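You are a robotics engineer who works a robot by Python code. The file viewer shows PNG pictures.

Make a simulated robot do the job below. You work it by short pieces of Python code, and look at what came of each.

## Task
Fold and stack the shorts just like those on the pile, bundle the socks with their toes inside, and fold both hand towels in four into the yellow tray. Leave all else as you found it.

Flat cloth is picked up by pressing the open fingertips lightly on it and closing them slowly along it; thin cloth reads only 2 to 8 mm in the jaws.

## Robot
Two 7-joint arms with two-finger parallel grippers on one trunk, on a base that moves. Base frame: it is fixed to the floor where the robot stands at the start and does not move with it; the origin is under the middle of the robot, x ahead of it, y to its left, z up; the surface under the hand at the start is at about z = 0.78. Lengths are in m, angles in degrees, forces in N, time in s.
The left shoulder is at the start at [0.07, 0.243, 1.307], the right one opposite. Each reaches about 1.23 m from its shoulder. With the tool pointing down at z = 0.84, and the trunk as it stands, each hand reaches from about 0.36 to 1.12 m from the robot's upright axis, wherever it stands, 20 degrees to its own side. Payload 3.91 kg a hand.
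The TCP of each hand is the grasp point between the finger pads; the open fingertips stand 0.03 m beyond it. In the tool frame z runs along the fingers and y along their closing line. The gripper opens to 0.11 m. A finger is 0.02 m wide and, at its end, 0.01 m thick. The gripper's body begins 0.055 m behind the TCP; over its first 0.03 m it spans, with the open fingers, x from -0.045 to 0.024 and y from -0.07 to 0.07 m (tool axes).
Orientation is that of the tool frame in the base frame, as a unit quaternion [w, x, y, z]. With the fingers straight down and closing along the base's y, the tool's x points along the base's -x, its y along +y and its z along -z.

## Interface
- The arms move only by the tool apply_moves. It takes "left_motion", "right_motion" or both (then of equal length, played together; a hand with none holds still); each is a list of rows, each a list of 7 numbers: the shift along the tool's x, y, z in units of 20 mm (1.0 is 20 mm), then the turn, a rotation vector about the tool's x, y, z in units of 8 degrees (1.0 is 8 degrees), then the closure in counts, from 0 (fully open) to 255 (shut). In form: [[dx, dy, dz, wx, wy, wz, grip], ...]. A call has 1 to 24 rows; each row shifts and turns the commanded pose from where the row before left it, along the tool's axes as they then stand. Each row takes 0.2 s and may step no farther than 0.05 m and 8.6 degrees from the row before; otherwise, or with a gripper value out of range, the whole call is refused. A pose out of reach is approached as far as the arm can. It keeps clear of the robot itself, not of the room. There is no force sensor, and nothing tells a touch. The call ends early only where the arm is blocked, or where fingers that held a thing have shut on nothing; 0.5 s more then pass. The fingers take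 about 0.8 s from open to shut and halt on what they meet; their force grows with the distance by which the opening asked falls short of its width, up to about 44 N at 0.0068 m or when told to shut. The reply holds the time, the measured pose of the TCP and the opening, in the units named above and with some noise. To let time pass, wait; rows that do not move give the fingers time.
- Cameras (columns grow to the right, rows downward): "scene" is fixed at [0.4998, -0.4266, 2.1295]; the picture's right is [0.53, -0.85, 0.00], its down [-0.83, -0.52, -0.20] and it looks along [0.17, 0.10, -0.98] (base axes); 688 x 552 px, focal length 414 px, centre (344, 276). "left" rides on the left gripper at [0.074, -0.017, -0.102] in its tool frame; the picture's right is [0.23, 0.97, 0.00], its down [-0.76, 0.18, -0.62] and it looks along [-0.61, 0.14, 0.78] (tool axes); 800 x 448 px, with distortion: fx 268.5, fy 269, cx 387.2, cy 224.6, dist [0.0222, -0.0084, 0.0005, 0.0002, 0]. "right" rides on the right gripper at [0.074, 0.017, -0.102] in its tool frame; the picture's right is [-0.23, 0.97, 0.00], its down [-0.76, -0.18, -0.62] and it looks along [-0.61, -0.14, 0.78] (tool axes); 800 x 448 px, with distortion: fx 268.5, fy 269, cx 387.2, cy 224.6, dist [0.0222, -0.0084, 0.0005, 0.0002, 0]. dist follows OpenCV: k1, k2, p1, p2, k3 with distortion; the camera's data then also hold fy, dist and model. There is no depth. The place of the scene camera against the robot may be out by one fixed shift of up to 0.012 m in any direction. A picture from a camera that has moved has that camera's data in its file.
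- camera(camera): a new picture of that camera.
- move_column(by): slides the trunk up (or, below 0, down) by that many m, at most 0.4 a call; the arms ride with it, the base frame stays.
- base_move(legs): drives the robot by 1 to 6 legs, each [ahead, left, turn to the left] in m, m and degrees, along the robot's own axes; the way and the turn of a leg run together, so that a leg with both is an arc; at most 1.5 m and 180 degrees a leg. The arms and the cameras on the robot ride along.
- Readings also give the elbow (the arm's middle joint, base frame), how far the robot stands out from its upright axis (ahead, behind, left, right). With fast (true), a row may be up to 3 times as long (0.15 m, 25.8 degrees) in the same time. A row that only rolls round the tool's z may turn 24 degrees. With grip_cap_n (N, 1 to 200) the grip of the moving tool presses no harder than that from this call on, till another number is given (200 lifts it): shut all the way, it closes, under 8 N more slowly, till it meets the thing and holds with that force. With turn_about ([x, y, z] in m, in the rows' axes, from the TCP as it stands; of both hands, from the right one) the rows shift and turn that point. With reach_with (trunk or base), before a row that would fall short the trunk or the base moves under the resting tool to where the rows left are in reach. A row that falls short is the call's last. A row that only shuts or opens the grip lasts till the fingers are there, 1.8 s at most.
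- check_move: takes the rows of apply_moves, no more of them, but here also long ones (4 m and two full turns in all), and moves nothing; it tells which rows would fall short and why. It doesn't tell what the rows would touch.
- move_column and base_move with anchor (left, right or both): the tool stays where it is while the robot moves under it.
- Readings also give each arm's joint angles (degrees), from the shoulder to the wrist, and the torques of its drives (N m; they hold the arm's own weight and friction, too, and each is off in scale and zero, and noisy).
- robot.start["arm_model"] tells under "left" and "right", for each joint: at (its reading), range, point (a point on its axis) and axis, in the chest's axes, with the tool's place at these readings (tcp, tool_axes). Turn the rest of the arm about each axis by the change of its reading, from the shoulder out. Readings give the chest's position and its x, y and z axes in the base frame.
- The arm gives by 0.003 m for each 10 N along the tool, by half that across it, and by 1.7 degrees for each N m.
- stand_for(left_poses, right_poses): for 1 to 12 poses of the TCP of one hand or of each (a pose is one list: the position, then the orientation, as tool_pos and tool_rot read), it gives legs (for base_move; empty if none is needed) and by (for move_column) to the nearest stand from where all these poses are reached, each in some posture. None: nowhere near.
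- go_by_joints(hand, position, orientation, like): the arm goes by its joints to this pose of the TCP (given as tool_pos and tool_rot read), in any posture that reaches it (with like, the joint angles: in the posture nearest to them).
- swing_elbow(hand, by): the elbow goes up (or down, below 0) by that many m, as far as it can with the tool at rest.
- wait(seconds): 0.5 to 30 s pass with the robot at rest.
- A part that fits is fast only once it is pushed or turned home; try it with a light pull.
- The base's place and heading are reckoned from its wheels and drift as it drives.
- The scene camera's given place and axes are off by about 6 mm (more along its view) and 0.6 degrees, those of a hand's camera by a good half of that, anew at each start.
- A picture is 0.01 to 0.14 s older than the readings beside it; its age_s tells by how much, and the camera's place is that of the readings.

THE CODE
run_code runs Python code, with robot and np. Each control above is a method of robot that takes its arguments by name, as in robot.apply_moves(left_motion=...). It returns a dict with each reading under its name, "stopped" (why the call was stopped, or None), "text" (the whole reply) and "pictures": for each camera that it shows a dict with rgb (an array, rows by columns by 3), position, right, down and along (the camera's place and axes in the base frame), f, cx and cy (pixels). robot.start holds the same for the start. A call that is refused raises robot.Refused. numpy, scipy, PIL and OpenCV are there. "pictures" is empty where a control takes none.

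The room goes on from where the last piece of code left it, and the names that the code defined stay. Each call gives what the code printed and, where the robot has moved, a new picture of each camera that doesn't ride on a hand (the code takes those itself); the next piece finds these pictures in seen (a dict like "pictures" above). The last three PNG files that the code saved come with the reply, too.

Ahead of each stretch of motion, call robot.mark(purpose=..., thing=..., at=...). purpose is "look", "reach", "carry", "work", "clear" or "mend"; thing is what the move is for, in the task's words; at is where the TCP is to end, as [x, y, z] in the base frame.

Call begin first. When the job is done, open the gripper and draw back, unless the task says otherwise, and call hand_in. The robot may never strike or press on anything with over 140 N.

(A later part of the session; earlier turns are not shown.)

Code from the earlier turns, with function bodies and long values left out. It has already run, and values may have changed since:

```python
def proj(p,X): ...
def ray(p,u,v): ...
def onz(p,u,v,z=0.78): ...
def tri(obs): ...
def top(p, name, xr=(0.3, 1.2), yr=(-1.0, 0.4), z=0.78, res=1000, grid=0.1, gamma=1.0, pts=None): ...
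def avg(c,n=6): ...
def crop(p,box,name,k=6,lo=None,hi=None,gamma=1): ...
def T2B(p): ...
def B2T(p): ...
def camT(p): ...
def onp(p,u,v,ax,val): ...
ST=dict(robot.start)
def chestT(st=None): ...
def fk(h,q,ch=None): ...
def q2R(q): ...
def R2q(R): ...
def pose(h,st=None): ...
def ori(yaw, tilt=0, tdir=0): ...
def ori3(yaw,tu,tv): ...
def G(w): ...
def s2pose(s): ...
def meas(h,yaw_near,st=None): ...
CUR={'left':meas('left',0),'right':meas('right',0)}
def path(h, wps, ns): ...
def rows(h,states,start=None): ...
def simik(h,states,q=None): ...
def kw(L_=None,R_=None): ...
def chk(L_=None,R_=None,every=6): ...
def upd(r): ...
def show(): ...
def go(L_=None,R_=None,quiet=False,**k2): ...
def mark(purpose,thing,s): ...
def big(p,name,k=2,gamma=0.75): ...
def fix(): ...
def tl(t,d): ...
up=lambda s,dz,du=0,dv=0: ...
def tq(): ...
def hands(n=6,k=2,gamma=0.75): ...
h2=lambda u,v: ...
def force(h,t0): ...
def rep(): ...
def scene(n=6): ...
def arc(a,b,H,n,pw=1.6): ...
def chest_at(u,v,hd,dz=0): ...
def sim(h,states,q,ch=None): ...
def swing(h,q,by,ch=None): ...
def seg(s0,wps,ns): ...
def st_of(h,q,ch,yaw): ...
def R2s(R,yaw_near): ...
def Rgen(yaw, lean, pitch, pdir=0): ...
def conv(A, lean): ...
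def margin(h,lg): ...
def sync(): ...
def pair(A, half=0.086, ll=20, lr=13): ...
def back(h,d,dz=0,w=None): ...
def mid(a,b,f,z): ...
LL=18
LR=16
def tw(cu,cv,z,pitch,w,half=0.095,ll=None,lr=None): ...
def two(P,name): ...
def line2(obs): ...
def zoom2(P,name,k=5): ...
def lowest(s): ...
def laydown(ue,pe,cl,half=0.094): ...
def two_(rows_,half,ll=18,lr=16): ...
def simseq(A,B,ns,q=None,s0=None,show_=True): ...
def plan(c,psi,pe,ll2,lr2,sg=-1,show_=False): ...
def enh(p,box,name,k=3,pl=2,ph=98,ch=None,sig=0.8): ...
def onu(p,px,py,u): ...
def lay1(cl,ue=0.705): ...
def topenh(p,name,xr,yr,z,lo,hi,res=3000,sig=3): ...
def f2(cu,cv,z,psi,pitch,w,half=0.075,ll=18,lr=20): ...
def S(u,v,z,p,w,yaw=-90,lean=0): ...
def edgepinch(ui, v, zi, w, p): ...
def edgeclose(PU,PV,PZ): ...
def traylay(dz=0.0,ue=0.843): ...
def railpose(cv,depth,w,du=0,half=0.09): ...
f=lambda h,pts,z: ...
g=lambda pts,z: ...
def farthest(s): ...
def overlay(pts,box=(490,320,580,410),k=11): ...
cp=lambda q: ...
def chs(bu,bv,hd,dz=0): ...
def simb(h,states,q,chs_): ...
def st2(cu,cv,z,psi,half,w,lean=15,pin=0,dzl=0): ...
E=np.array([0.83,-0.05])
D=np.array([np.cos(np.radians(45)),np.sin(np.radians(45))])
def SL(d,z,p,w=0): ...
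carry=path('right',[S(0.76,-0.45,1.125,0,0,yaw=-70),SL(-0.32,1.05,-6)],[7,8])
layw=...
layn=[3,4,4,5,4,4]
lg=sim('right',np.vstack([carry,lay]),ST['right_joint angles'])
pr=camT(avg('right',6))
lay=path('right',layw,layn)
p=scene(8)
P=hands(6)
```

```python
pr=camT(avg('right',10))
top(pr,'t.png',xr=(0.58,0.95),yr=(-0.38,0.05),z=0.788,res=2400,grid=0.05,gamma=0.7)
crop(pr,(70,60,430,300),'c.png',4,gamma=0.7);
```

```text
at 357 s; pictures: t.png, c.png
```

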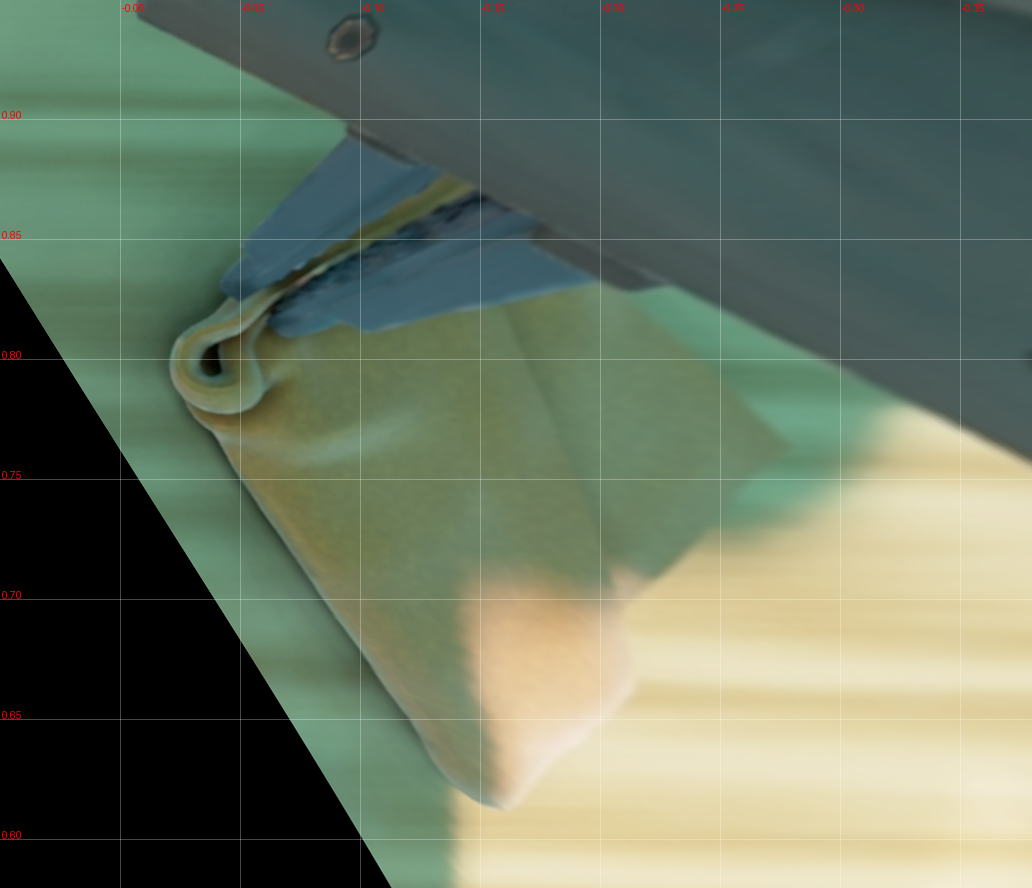

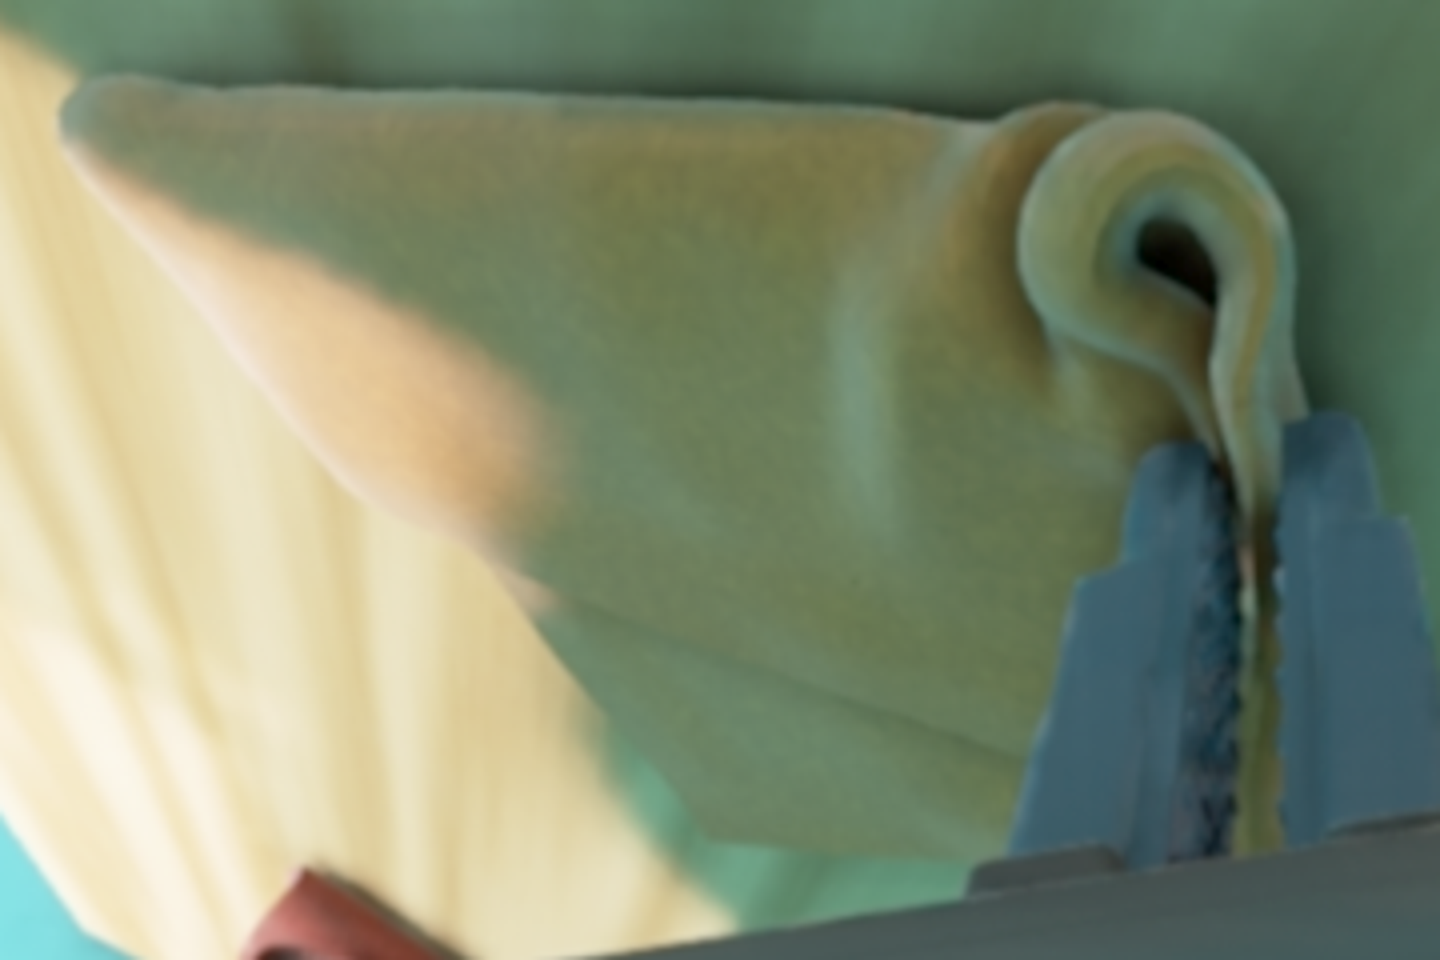

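```python
d2=np.array([np.cos(np.radians(62)),np.sin(np.radians(62))])
e0=CUR['right'][:2].copy();e1=e0+0.10*np.array([np.cos(np.radians(72)),np.sin(np.radians(72))])
drag=path('right',[S(*(e0+0.05*np.array([np.cos(np.radians(68)),np.sin(np.radians(68))])),0.80,-18,0,yaw=-36),S(*e1,0.798,-18,0,yaw=-28)],[4,4])
rel=seg(drag[-1],[S(*(e1+0.004*d2),0.799,-16,0.028,yaw=-28),S(*(e1+0.012*d2),0.812,-14,0.034,yaw=-28),S(*(e1+0.03*d2),0.86,-10,0.04,yaw=-32),S(0.80,-0.17,0.97,0,0.05,yaw=-110,lean=10)],[3,2,2,9])
k=kw(None,np.vstack([drag,rel]));print(robot.check_move(**k)['text'])
lg=sim('right',np.vstack([drag,rel]),ST['right_joint angles']);print(margin('right',lg))
print(np.abs(np.array(k['right_motion'])).max(0))
print(np.vstack([drag,rel]).round(3))
```

```text
every row is in reach
margin [84. 28. 39. 38. 70. 29. 81.] elbow zmin 1.19 vmin -0.60 err 0.000 maxdq 11
[  2.6846   1.2393   1.3397   0.2724   0.2808   1.6886 255.    ]
[[   0.835   -0.039    0.8    -42.655  -12.189  -13.236    0.   ]
 [   0.84    -0.027    0.8    -40.371  -11.652  -13.713    0.   ]
 [   0.845   -0.015    0.8    -38.152  -11.115  -14.157    0.   ]
 [   0.849   -0.004    0.8    -36.     -10.58   -14.562    0.   ]
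 [   0.852    0.008    0.8    -33.91   -10.046  -14.937    0.   ]
 [   0.856    0.02     0.799  -31.879   -9.513  -15.286    0.   ]
 [   0.858    0.033    0.799  -29.908   -8.981  -15.606    0.   ]
 [   0.861    0.045    0.798  -28.      -8.45   -15.893    0.   ]
 [   0.861    0.046    0.798  -28.      -8.194  -15.411    0.012]
 [   0.862    0.047    0.798  -28.      -7.875  -14.812    0.022]
 [   0.863    0.049    0.799  -28.      -7.512  -14.127    0.028]
 [   0.864    0.051    0.803  -28.      -7.082  -13.369    0.031]
 [   0.867    0.056    0.812  -28.      -6.573  -12.361    0.034]
 [   0.871    0.065    0.834  -29.283   -5.985  -10.607    0.037]
 [   0.875    0.072    0.86   -32.      -5.299   -8.48     0.04 ]
 [   0.874    0.069    0.877  -35.548   -4.541   -6.52     0.042]
 [   0.872    0.06     0.894  -40.434   -3.737   -4.555    0.043]
 [   0.868    0.046    0.91   -46.634   -2.884   -2.584    0.045]
 [   0.862    0.025    0.925  -54.123   -1.98    -0.607    0.046]
 [   0.854   -0.001    0.938  -62.874   -1.02     1.377    0.048]
 [   0.844   -0.034    0.95   -72.863   -0.004    3.369    0.049]
 [   0.832   -0.073    0.959  -84.063    1.073    5.369    0.049]
 [   0.817   -0.118    0.966  -96.451    2.214    7.378    0.05 ]
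 [   0.8     -0.17     0.97  -110.       3.42     9.397    0.05 ]]
at 357 s; pictures: scene
```

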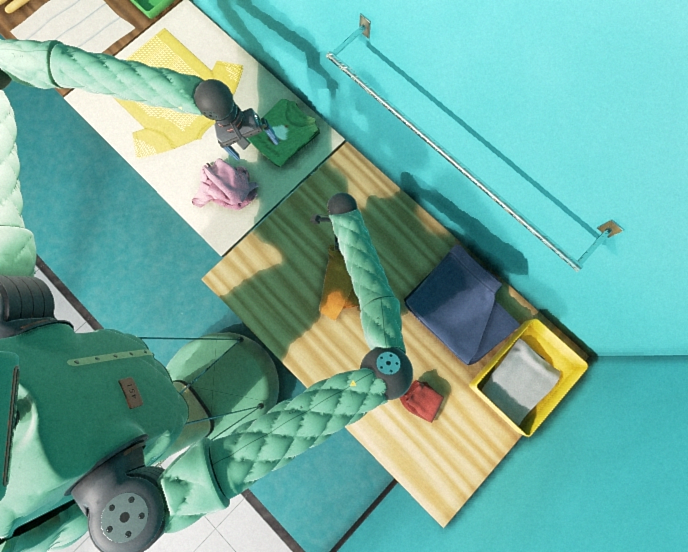

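```python
rel=seg(drag[-1],[S(*(e1+0.004*d2),0.799,-16,0.028,yaw=-28),S(*(e1+0.012*d2),0.812,-14,0.034,yaw=-28),S(*(e1+0.03*d2),0.86,-10,0.04,yaw=-32)],[3,2,2])
mark('mend','orange hand towel',drag[-1])
go(None,np.vstack([drag,rel]))
pre=S(0.77,-0.20,0.93,0,0.05,yaw=-122,lean=16)
Rr=path('right',[S(0.86,0.03,0.91,-5,0.045,yaw=-56,lean=4),pre],[3,10])
mark('reach','corner of the orange hand towel',pre)
go(None,Rr)
p=scene(8);pr=camT(avg('right',8));big(pr,'b.png',2,0.7)
top(p,'t.png',xr=(0.58,1.02),yr=(-0.3,0.16),z=0.788,res=2200,grid=0.05,gamma=0.7)
top(pr,'t2.png',xr=(0.58,1.02),yr=(-0.3,0.16),z=0.788,res=2200,grid=0.05,gamma=0.7);
```

```text
left tip [  0.8213   0.2777   1.0605  59.9021   8.1919 -12.2304   0.11  ] err mm [ 1.3 -2.3  0.5] elbow [0.46 0.7  1.36] q [ 104.   65. -110.  115.  -88.   66.  -65.]
right tip [  0.8726   0.0716   0.8621 -32.0222  -5.4224  -8.37     0.0403] err mm [-2.4 -0.   2.1] elbow [ 0.63 -0.31  1.23] q [  83.    7. -104.   75.  -93.   83.  -85.]
Traceback (most recent call last):
  File "code149", line 7, in <module>
    go(None,Rr)
    ~~^^^^^^^^^
  File "code7", line 66, in go
    k=kw(L_,R_); r=robot.apply_moves(**k,**k2); upd(r)
                   ~~~~~~~~~~~~~~~~~^^^^^^^^^^
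Refused: row 1 steps farther than a row can; nothing moved
at 361 s; pictures: scene
```

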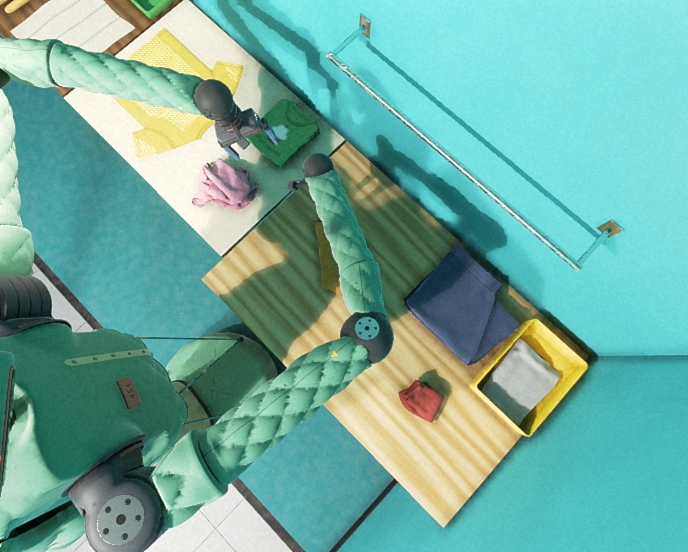

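```python
pr0=camT(avg('right',8));big(pr0,'a.png',2,0.7)
Rr=path('right',[S(0.86,0.03,0.91,-5,0.045,yaw=-56,lean=4),pre],[4,11])
k=np.array(kw(None,Rr)['right_motion']);print(np.linalg.norm(k[:,3:6],axis=1).max()*8)
go(None,Rr)
p=scene(8);pr=camT(avg('right',8))
top(p,'t.png',xr=(0.58,1.02),yr=(-0.3,0.16),z=0.788,res=2200,grid=0.05,gamma=0.7)
top(pr,'t2.png',xr=(0.58,1.02),yr=(-0.3,0.16),z=0.788,res=2200,grid=0.05,gamma=0.7);
```

```text
6.439782316815064
left tip [  0.8207   0.2773   1.0612  59.9021   8.1919 -12.2304   0.11  ] err mm [ 0.7 -2.7  1.2] elbow [0.46 0.7  1.36] q [ 104.   65. -110.  114.  -88.   66.  -66.]
right tip [   0.7681   -0.2005    0.9318 -122.1327    8.7058   13.8291    0.0504] err mm [-1.9 -0.5  1.8] elbow [ 0.44 -0.65  1.25] q [  81.   49.  -97.  112. -101.   63.    1.]
at 364 s; pictures: scene, a.png, t.png, t2.png
```

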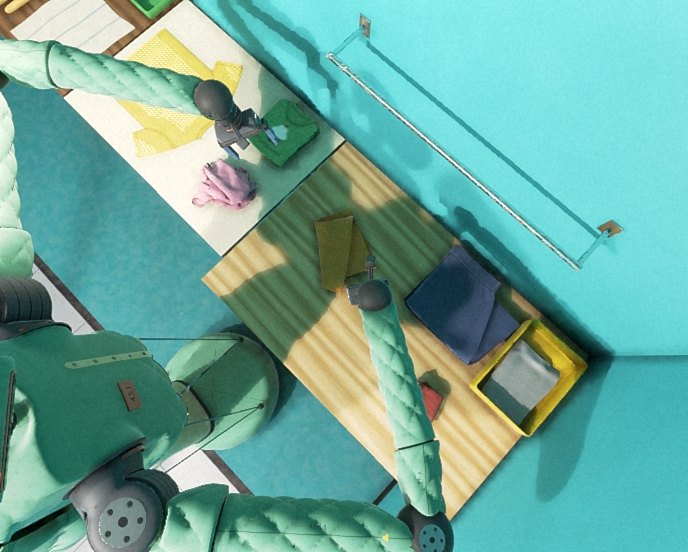

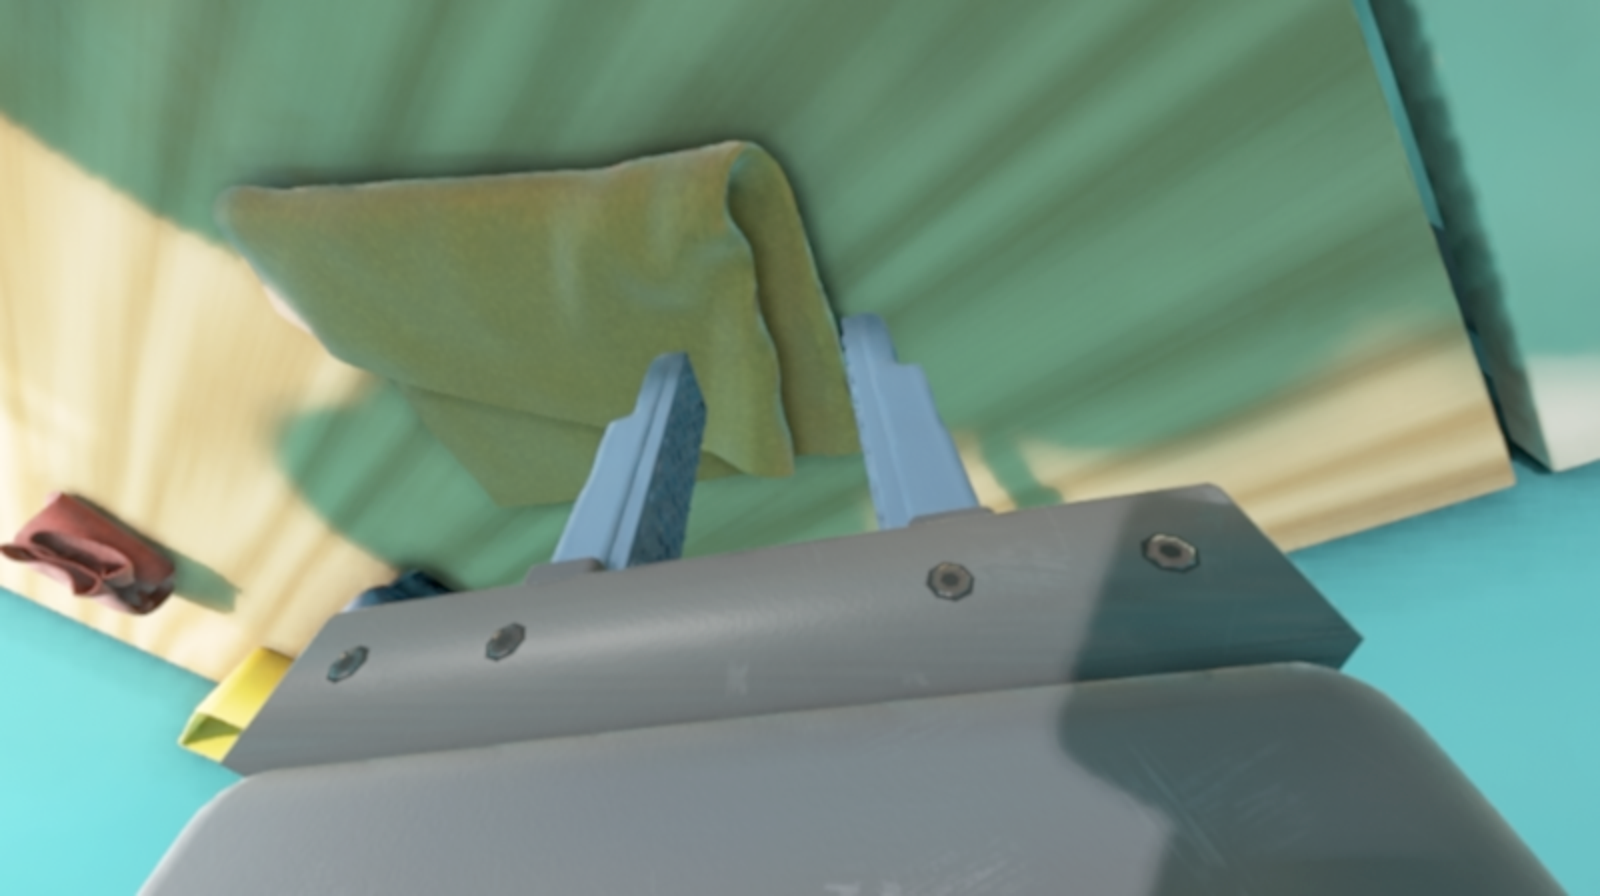

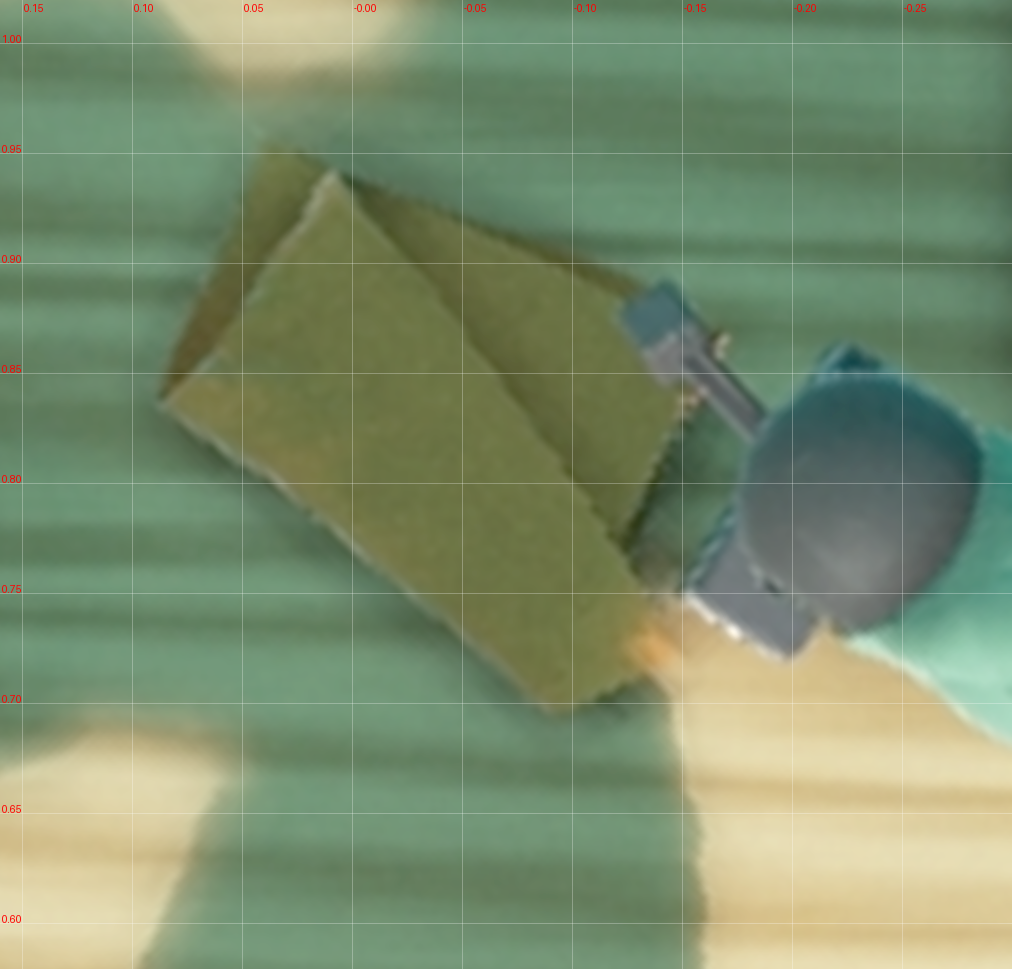

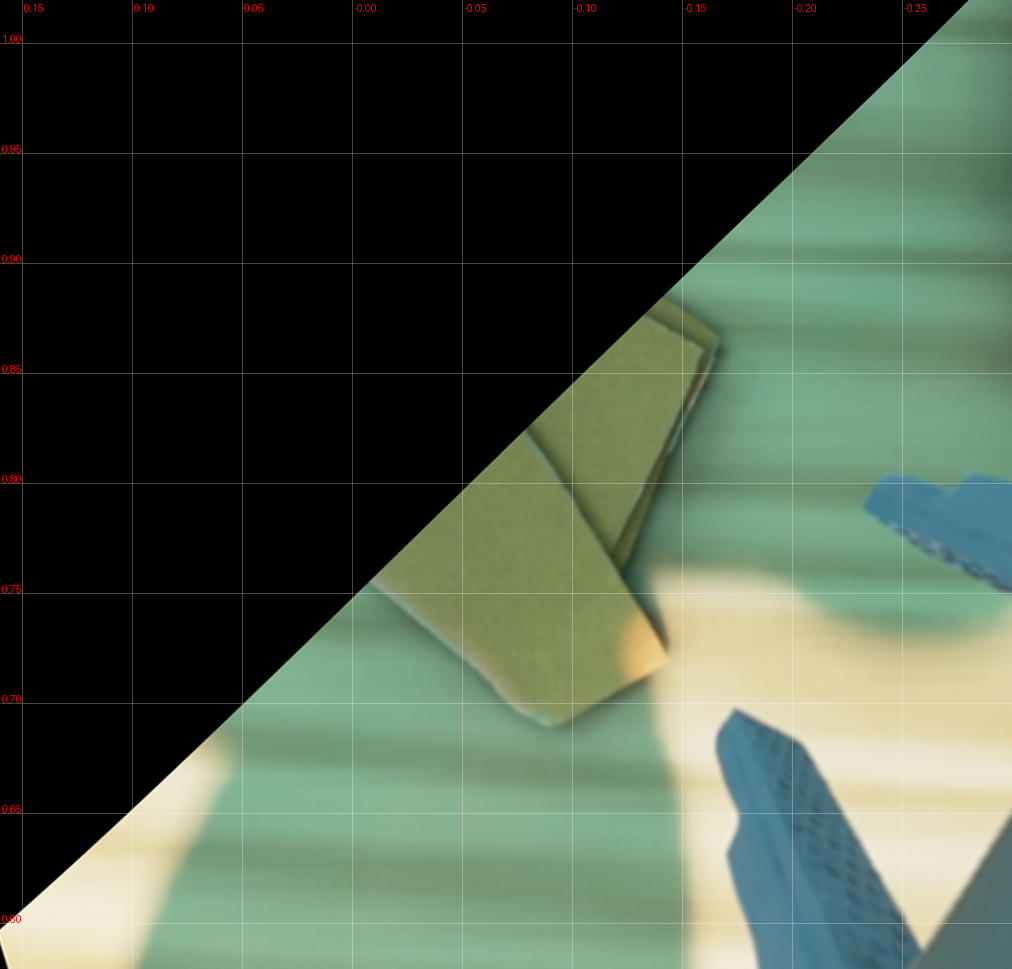

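```python
def px(cam,u,v,z=0.788): return tuple(proj(cam,np.array([u,v,z])))
print("G'",tri([(pr0,793/2,474/2),(p,*px(p,0.941,0.008))]))
print('A',tri([(pr0,335/2,353/2),(pr,*px(pr,0.72,-0.143))]))
print('B',tri([(pr0,497/2,505/2),(pr,*px(pr,0.866,-0.168))]))
print('H',tri([(pr0,738/2,143/2),(p,*px(p,0.835,0.088))]))
top(pr0,'t2.png',xr=(0.58,1.02),yr=(-0.3,0.16),z=0.788,res=2200,grid=0.05,gamma=0.7)
crop(pr0,(300,50,480,260),'c.png',6,gamma=0.7)
big(pr,'b.png',2,0.7)
```

```text
G' (array([0.9369, 0.0039, 0.8069]), [0.000926759817508693, 0.0009267598175089426])
A (array([ 0.7333, -0.1449,  0.7906]), [0.012156127982182406, 0.012156127982182626])
B (array([ 0.8589, -0.1682,  0.798 ]), [0.004790941311375188, 0.004790941311375212])
H (array([0.8297, 0.0847, 0.8023]), [0.002719750496582186, 0.0027197504965820775])
at 364 s; pictures: t2.png, c.png, b.png
```

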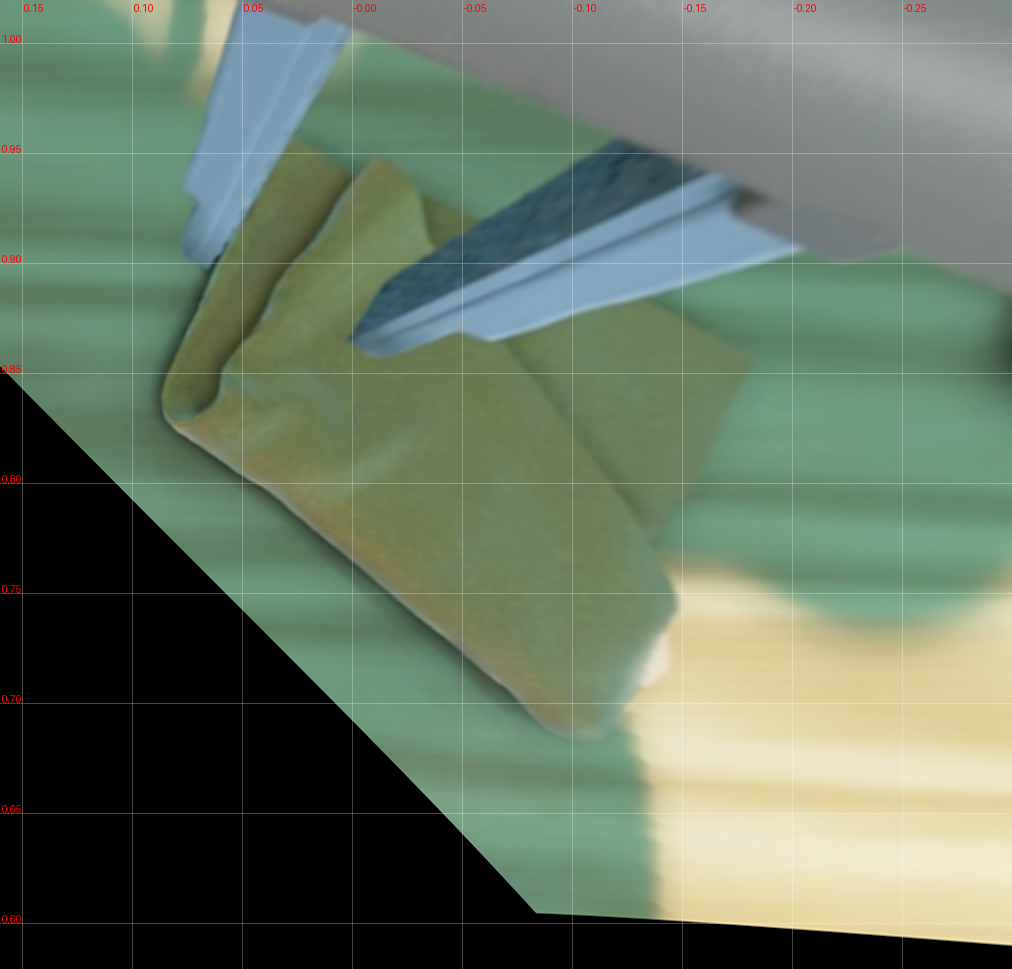

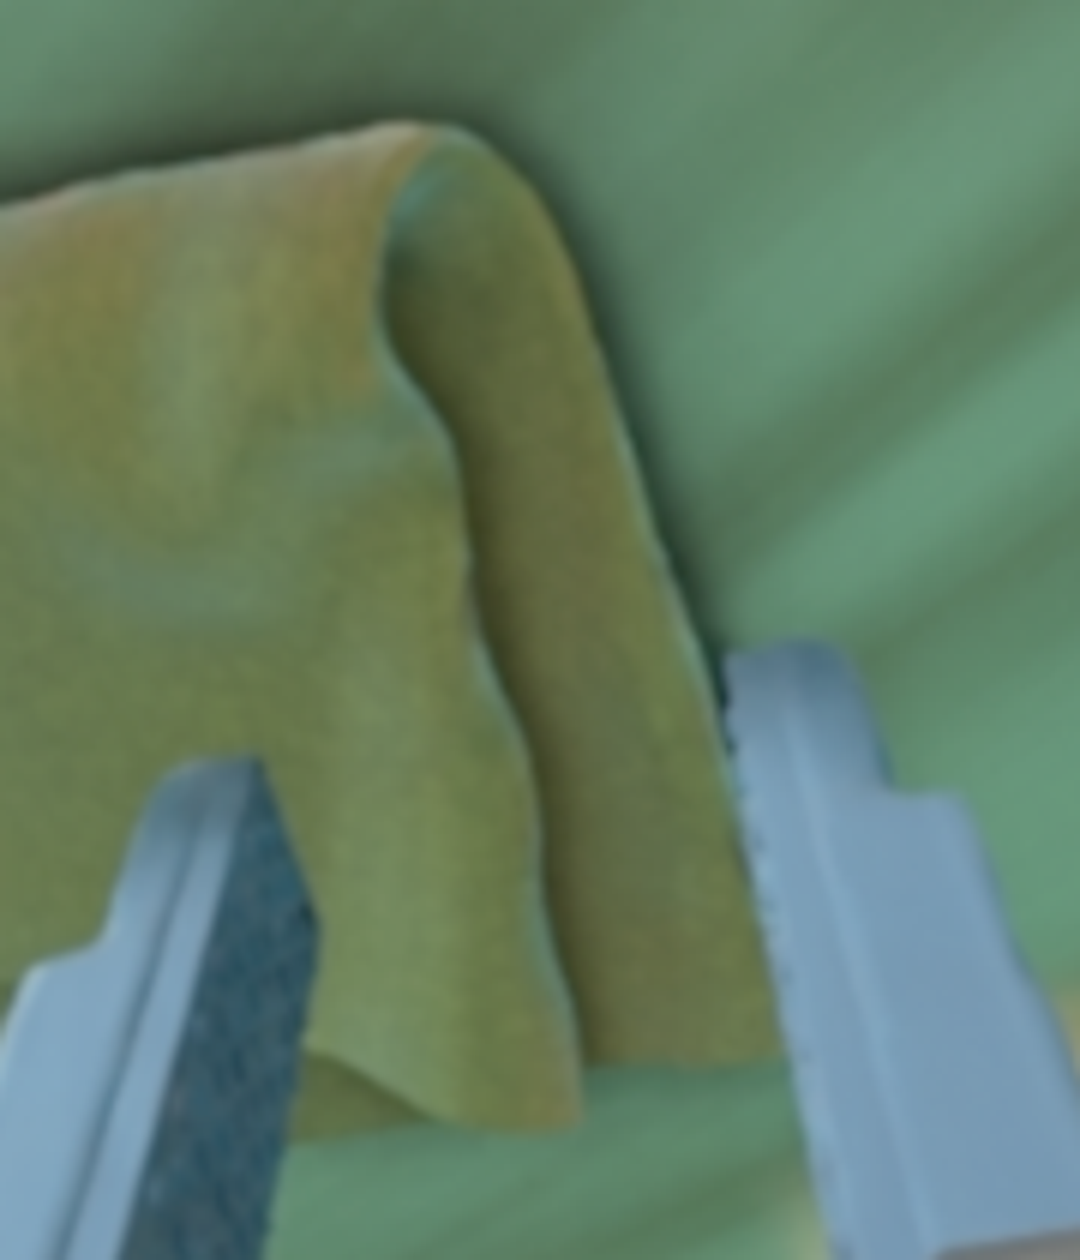

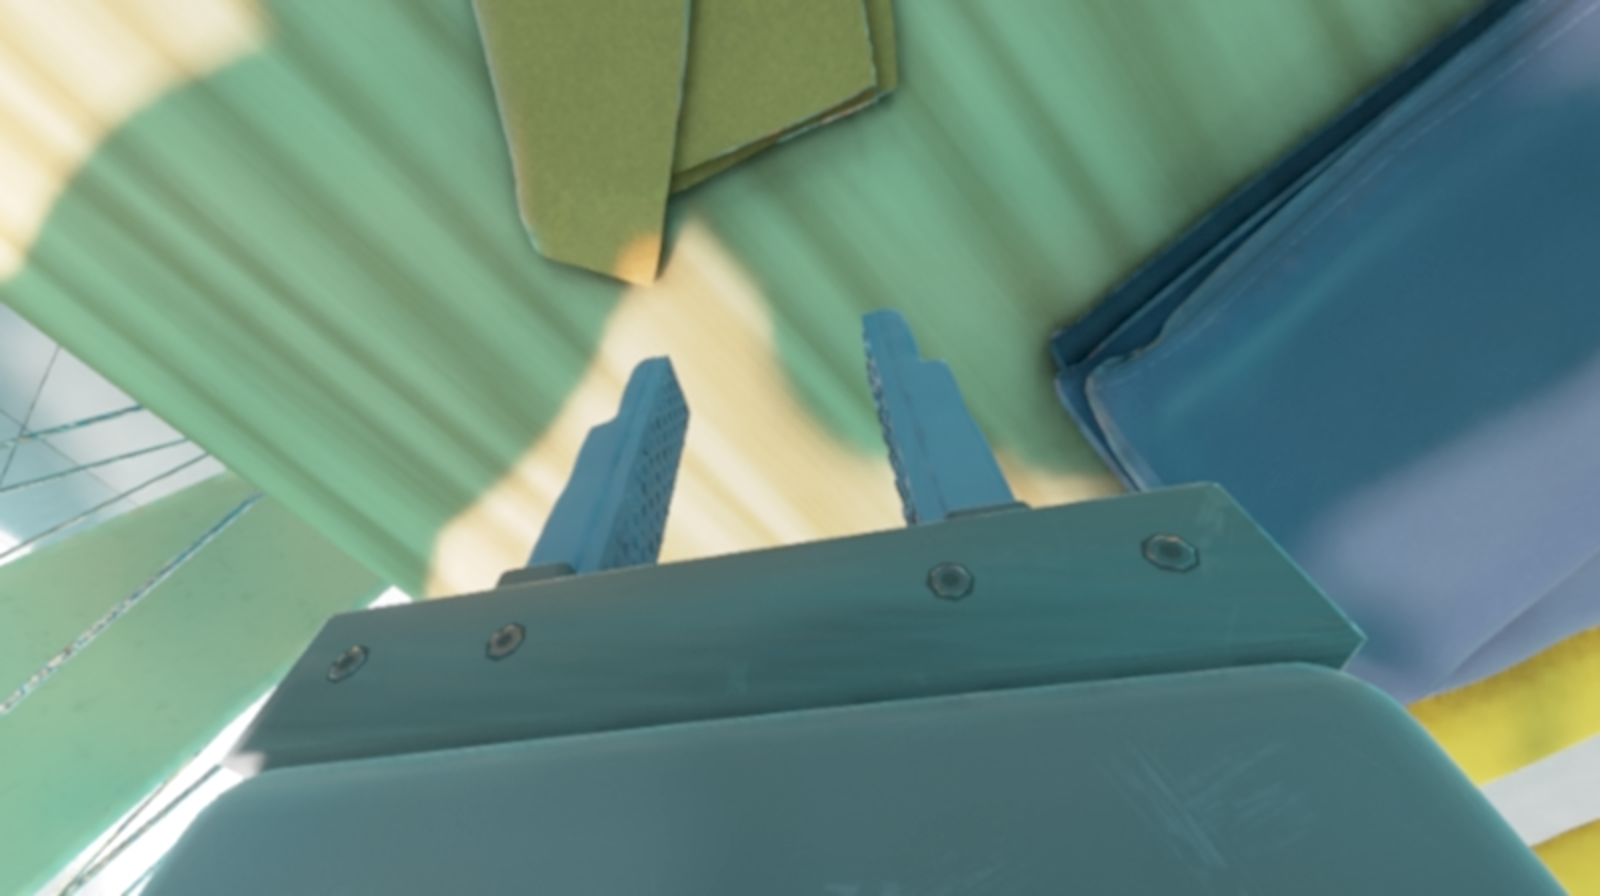

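```python
print(LL,LR)
Gc=np.array([0.955,0.036]);Bc=np.array([0.866,-0.168])
def setedge():
    global es,en,PSI
    es=(Bc-Gc)/np.linalg.norm(Bc-Gc);en=np.array([-es[1],es[0]]);PSI=np.degrees(np.arctan2(-es[1],-es[0]))
setedge();print(es,en,PSI)
LEAN={'left':12,'right':15}
def sp(h,s,dep,zi,w,p):
    # inner pad corner at s along the edge, dep inside it; p>0: fingers toward the inside
    pr_=np.radians(p);c=Gc+s*es+(-dep+w/2*np.cos(pr_))*en
    return conv([[c[0],c[1],zi-w/2*np.sin(pr_),PSI if h=='left' else PSI-180,-p,PSI-90,w]],LEAN[h])[0]
aL=sp('left',0.03,-0.025,0.83,0.05,4);aR=sp('right',0.197,0.032,0.83,0.055,3)
Lp=path('left',[sp('left',-0.05,-0.03,0.93,0.07,2),aL],[7,6]);Rp=path('right',[sp('right',0.225,0.05,0.885,0.055,2),aR],[7,6])
print(robot.check_move(**kw(Lp,Rp))['text'])
o=simseq([Lp[6],aL],[Rp[6],aR],[7,6])
print(aL,aR,lowest(aL),lowest(aR))
# final pinch poses, clearance test only
fL=sp('left',0.03,0.028,0.787,0.01,10);fR=sp('right',0.197,0.032,0.787,0.01,10)
print(robot.check_move(**kw(np.vstack([Lp,seg(aL,[fL],[4])]),np.vstack([Rp,seg(aR,[fR],[4])])))['text'])
```

```text
18 16
[-0.3999 -0.9166] [ 0.9166 -0.3999] 66.42958368872875
every row is in reach
   left margin [69. 41. 37. 39. 80. 43. 98.] elbow zmin 1.23 vmin 0.34 err 0.000 maxdq 9
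       [ 1.03  0.06  0.93 66.64] [  89.   24. -107.   62.  -70.   72.  -74.] [0.68 0.4  1.28] 0.0
       [ 0.99 -0.01  0.83 66.85] [  83.   19. -109.   62.  -72.   67.  -69.] [0.69 0.35 1.23] 0.0
   right margin [ 89.  58.  49.  36.  65.  52. 153.] elbow zmin 1.19 vmin -0.63 err 0.000 maxdq 3
       [   0.84   -0.16    0.88 -113.83] [ 79.  39. -97.  96. -94.  63. -16.] [ 0.5  -0.58  1.22] 0.0
       [   0.87   -0.14    0.83 -113.97] [ 75.  35. -98.  88. -94.  60. -19.] [ 0.53 -0.54  1.19] 0.0
[ 0.9888 -0.0115  0.8283 66.8502 -8.4148 -9.4316  0.05  ] [   0.8721   -0.1427    0.8286 -113.9655    3.3143   14.9268    0.055 ] (np.float64(0.897), np.float64(0.8237)) (np.float64(0.8953), np.float64(0.824))
every row is in reach
at 364 s; pictures: scene
```

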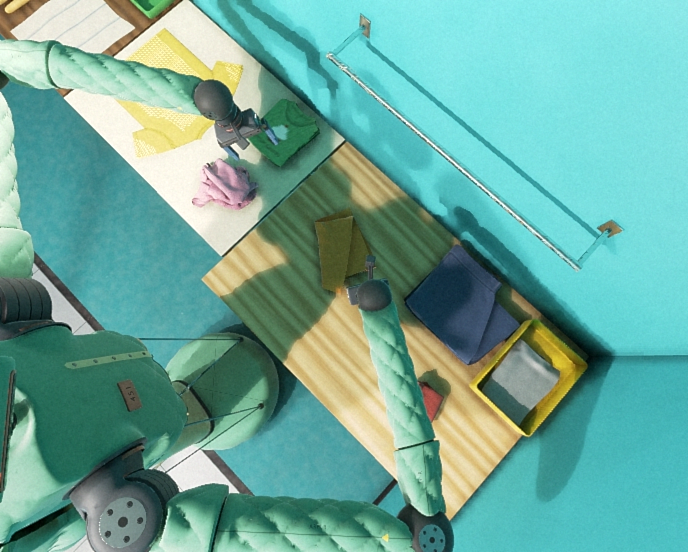

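```python
aL=sp('left',0.028,-0.015,0.825,0.05,4);aR=sp('right',0.197,0.032,0.825,0.055,3)
Lp=path('left',[sp('left',-0.05,0.025,0.915,0.07,2),aL],[7,6]);Rp=path('right',[sp('right',0.225,0.05,0.885,0.055,2),aR],[7,6])
mark('reach','corners of the orange hand towel',aL)
go(Lp,Rp)
t0={h:np.array(ST[h+'_joint torques']) for h in CUR}
P=hands(8)
a=top(P['left'],None,xr=(0.8,1.02),yr=(-0.22,0.12),z=0.788,res=3000,grid=None,gamma=0.7)
top(P['left'],'t1.png',xr=(0.8,1.02),yr=(-0.22,0.12),z=0.788,res=3000,grid=0.02,gamma=0.7,pts=[Gc,Bc]);
```

```text
Traceback (most recent call last):
  File "code153", line 4, in <module>
    go(Lp,Rp)
    ~~^^^^^^^
  File "code7", line 66, in go
    k=kw(L_,R_); r=robot.apply_moves(**k,**k2); upd(r)
                   ~~~~~~~~~~~~~~~~~^^^^^^^^^^
Refused: row 1 steps farther than a row can; nothing moved
at 364 s; pictures: scene
```

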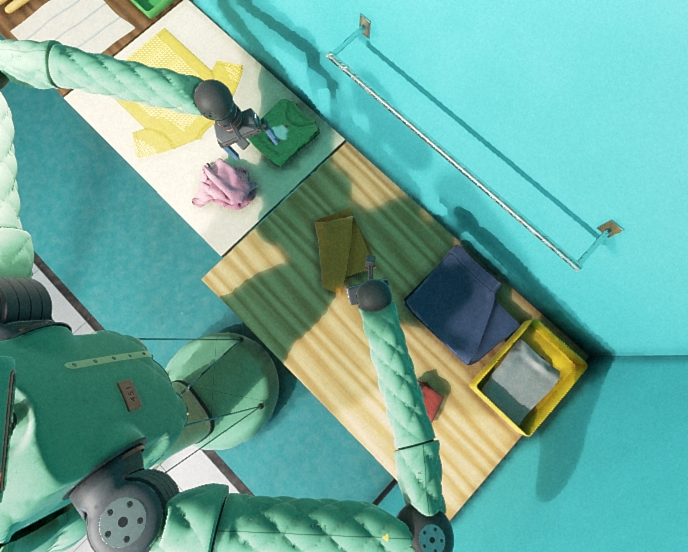

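```python
def steps(L_=None,R_=None):
    for n,v in kw(L_,R_).items():
        v=np.array(v);print(n,len(v),'max step %.3f m %.1f deg'%(np.linalg.norm(v[:,:3],axis=1).max()*.02,np.linalg.norm(v[:,3:6],axis=1).max()*8))
Lp=path('left',[sp('left',-0.05,0.025,0.915,0.07,2),aL],[9,6]);Rp=path('right',[sp('right',0.225,0.05,0.885,0.055,2),aR],[9,6])
steps(Lp,Rp)
go(Lp,Rp)
t0={h:np.array(ST[h+'_joint torques']) for h in CUR}
P=hands(8)
top(P['left'],'t1.png',xr=(0.8,1.02),yr=(-0.22,0.12),z=0.788,res=3000,grid=0.02,gamma=0.7,pts=[Gc,Bc]);
```

```text
left_motion 15 max step 0.044 m 2.7 deg
right_motion 15 max step 0.013 m 1.5 deg
left tip [ 0.9828 -0.009   0.8239 66.6703 -8.6    -9.5992  0.0501] err mm [ 2.4 -3.4  0.6] elbow [0.68 0.37 1.24] q [  84.   21. -109.   66.  -73.   66.  -68.]
right tip [   0.8707   -0.1431    0.8246 -113.9971    3.3679   15.1873    0.0532] err mm [-1.4 -0.4  1. ] elbow [ 0.52 -0.55  1.19] q [ 75.  35. -97.  90. -96.  61. -17.]
at 368 s; pictures: scene, a.png, b.png, t1.png
```

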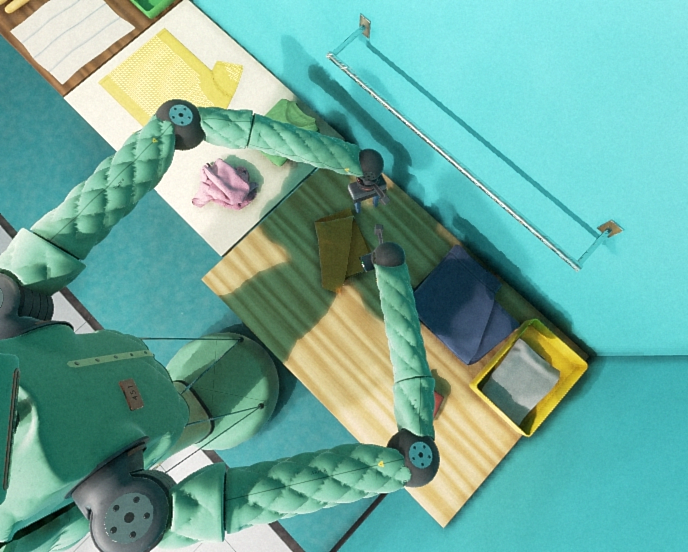

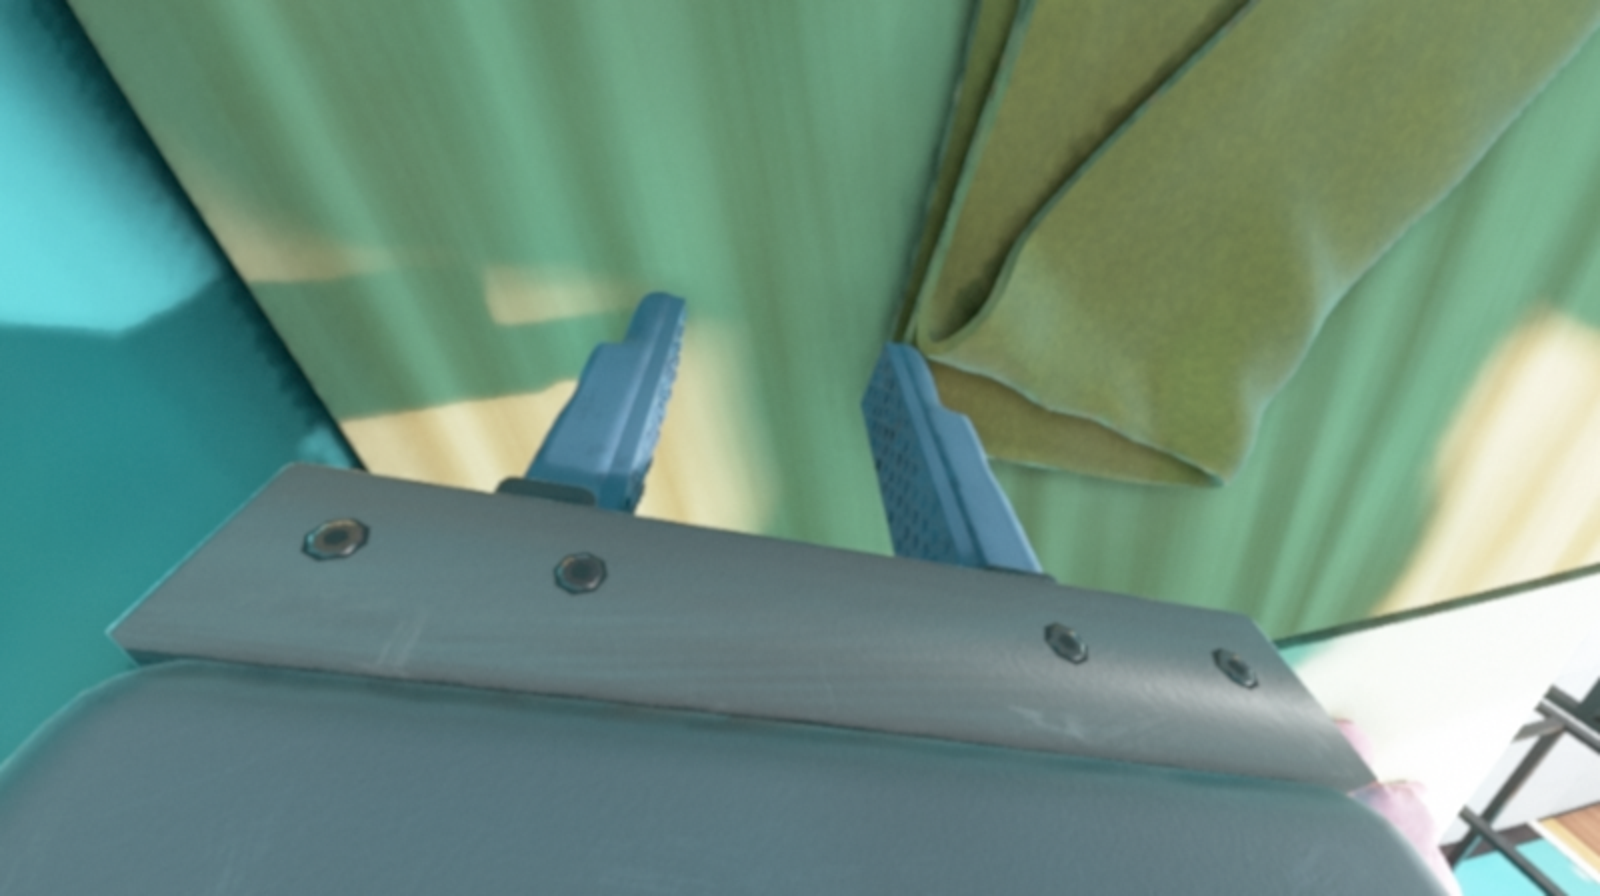

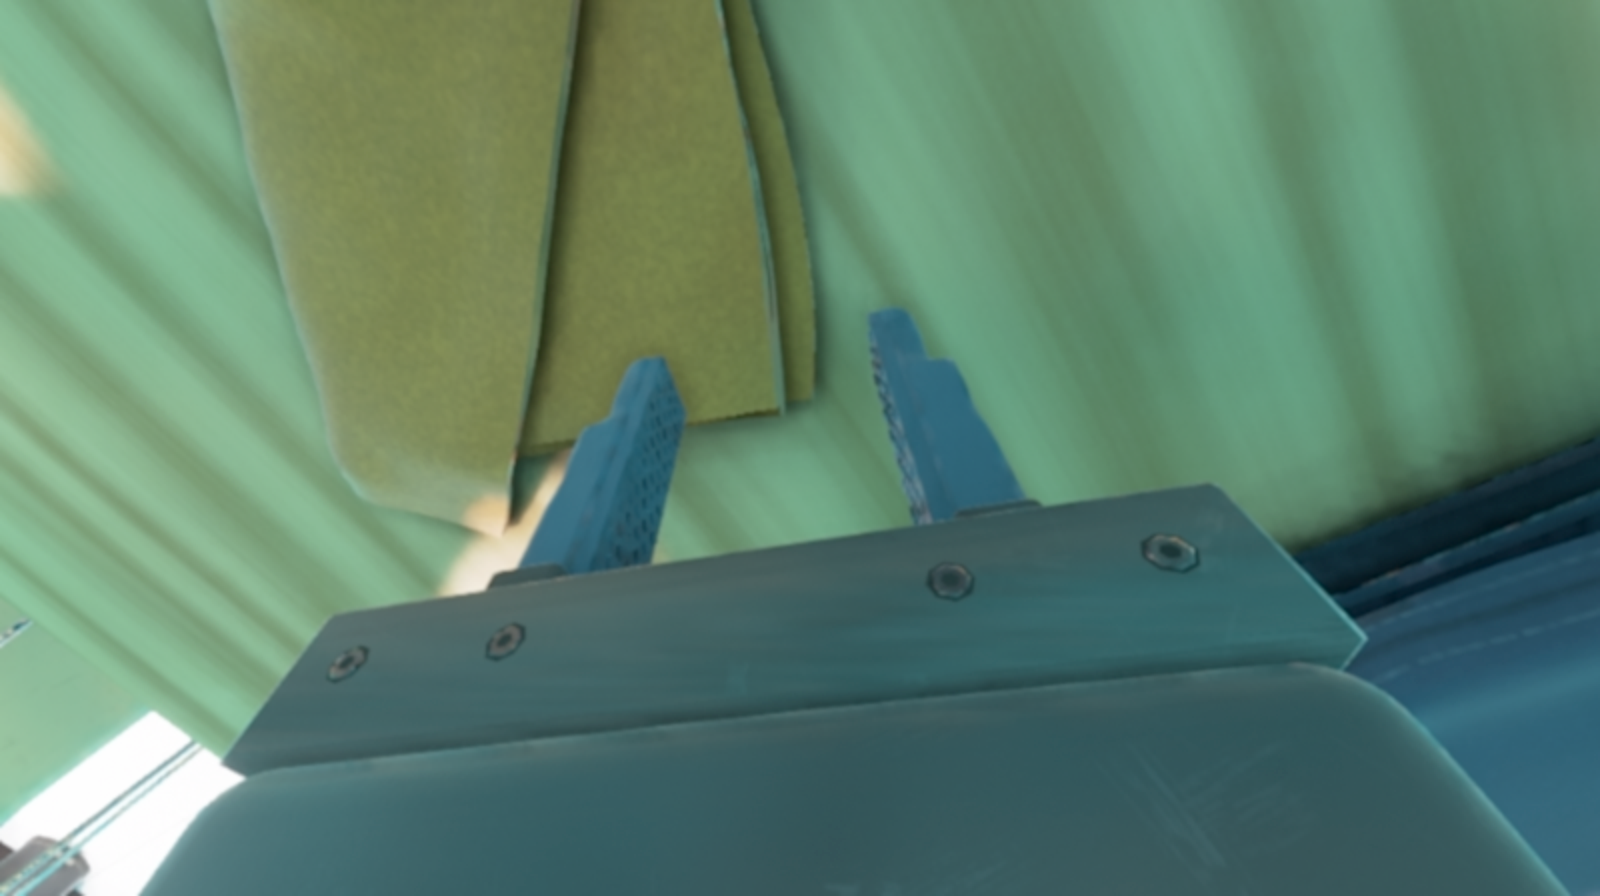

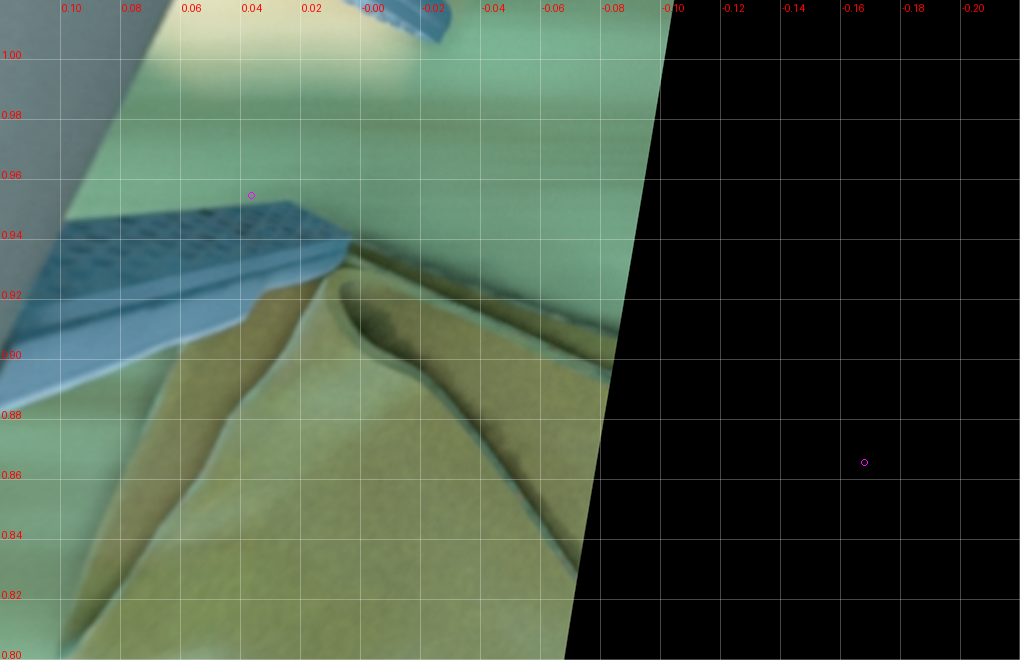

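```python
crop(pr,(230,0,470,160),'c1.png',6,gamma=0.6,lo=10,hi=200)
PL=camT(avg('left',16));PR=camT(avg('right',16))
crop(PL,(420,0,680,260),'c2.png',5,gamma=0.7,lo=10,hi=190)
crop(PR,(140,60,440,290),'c3.png',5,gamma=0.7,lo=10,hi=190);
```

```text
at 368 s; pictures: c1.png, c2.png, c3.png
```

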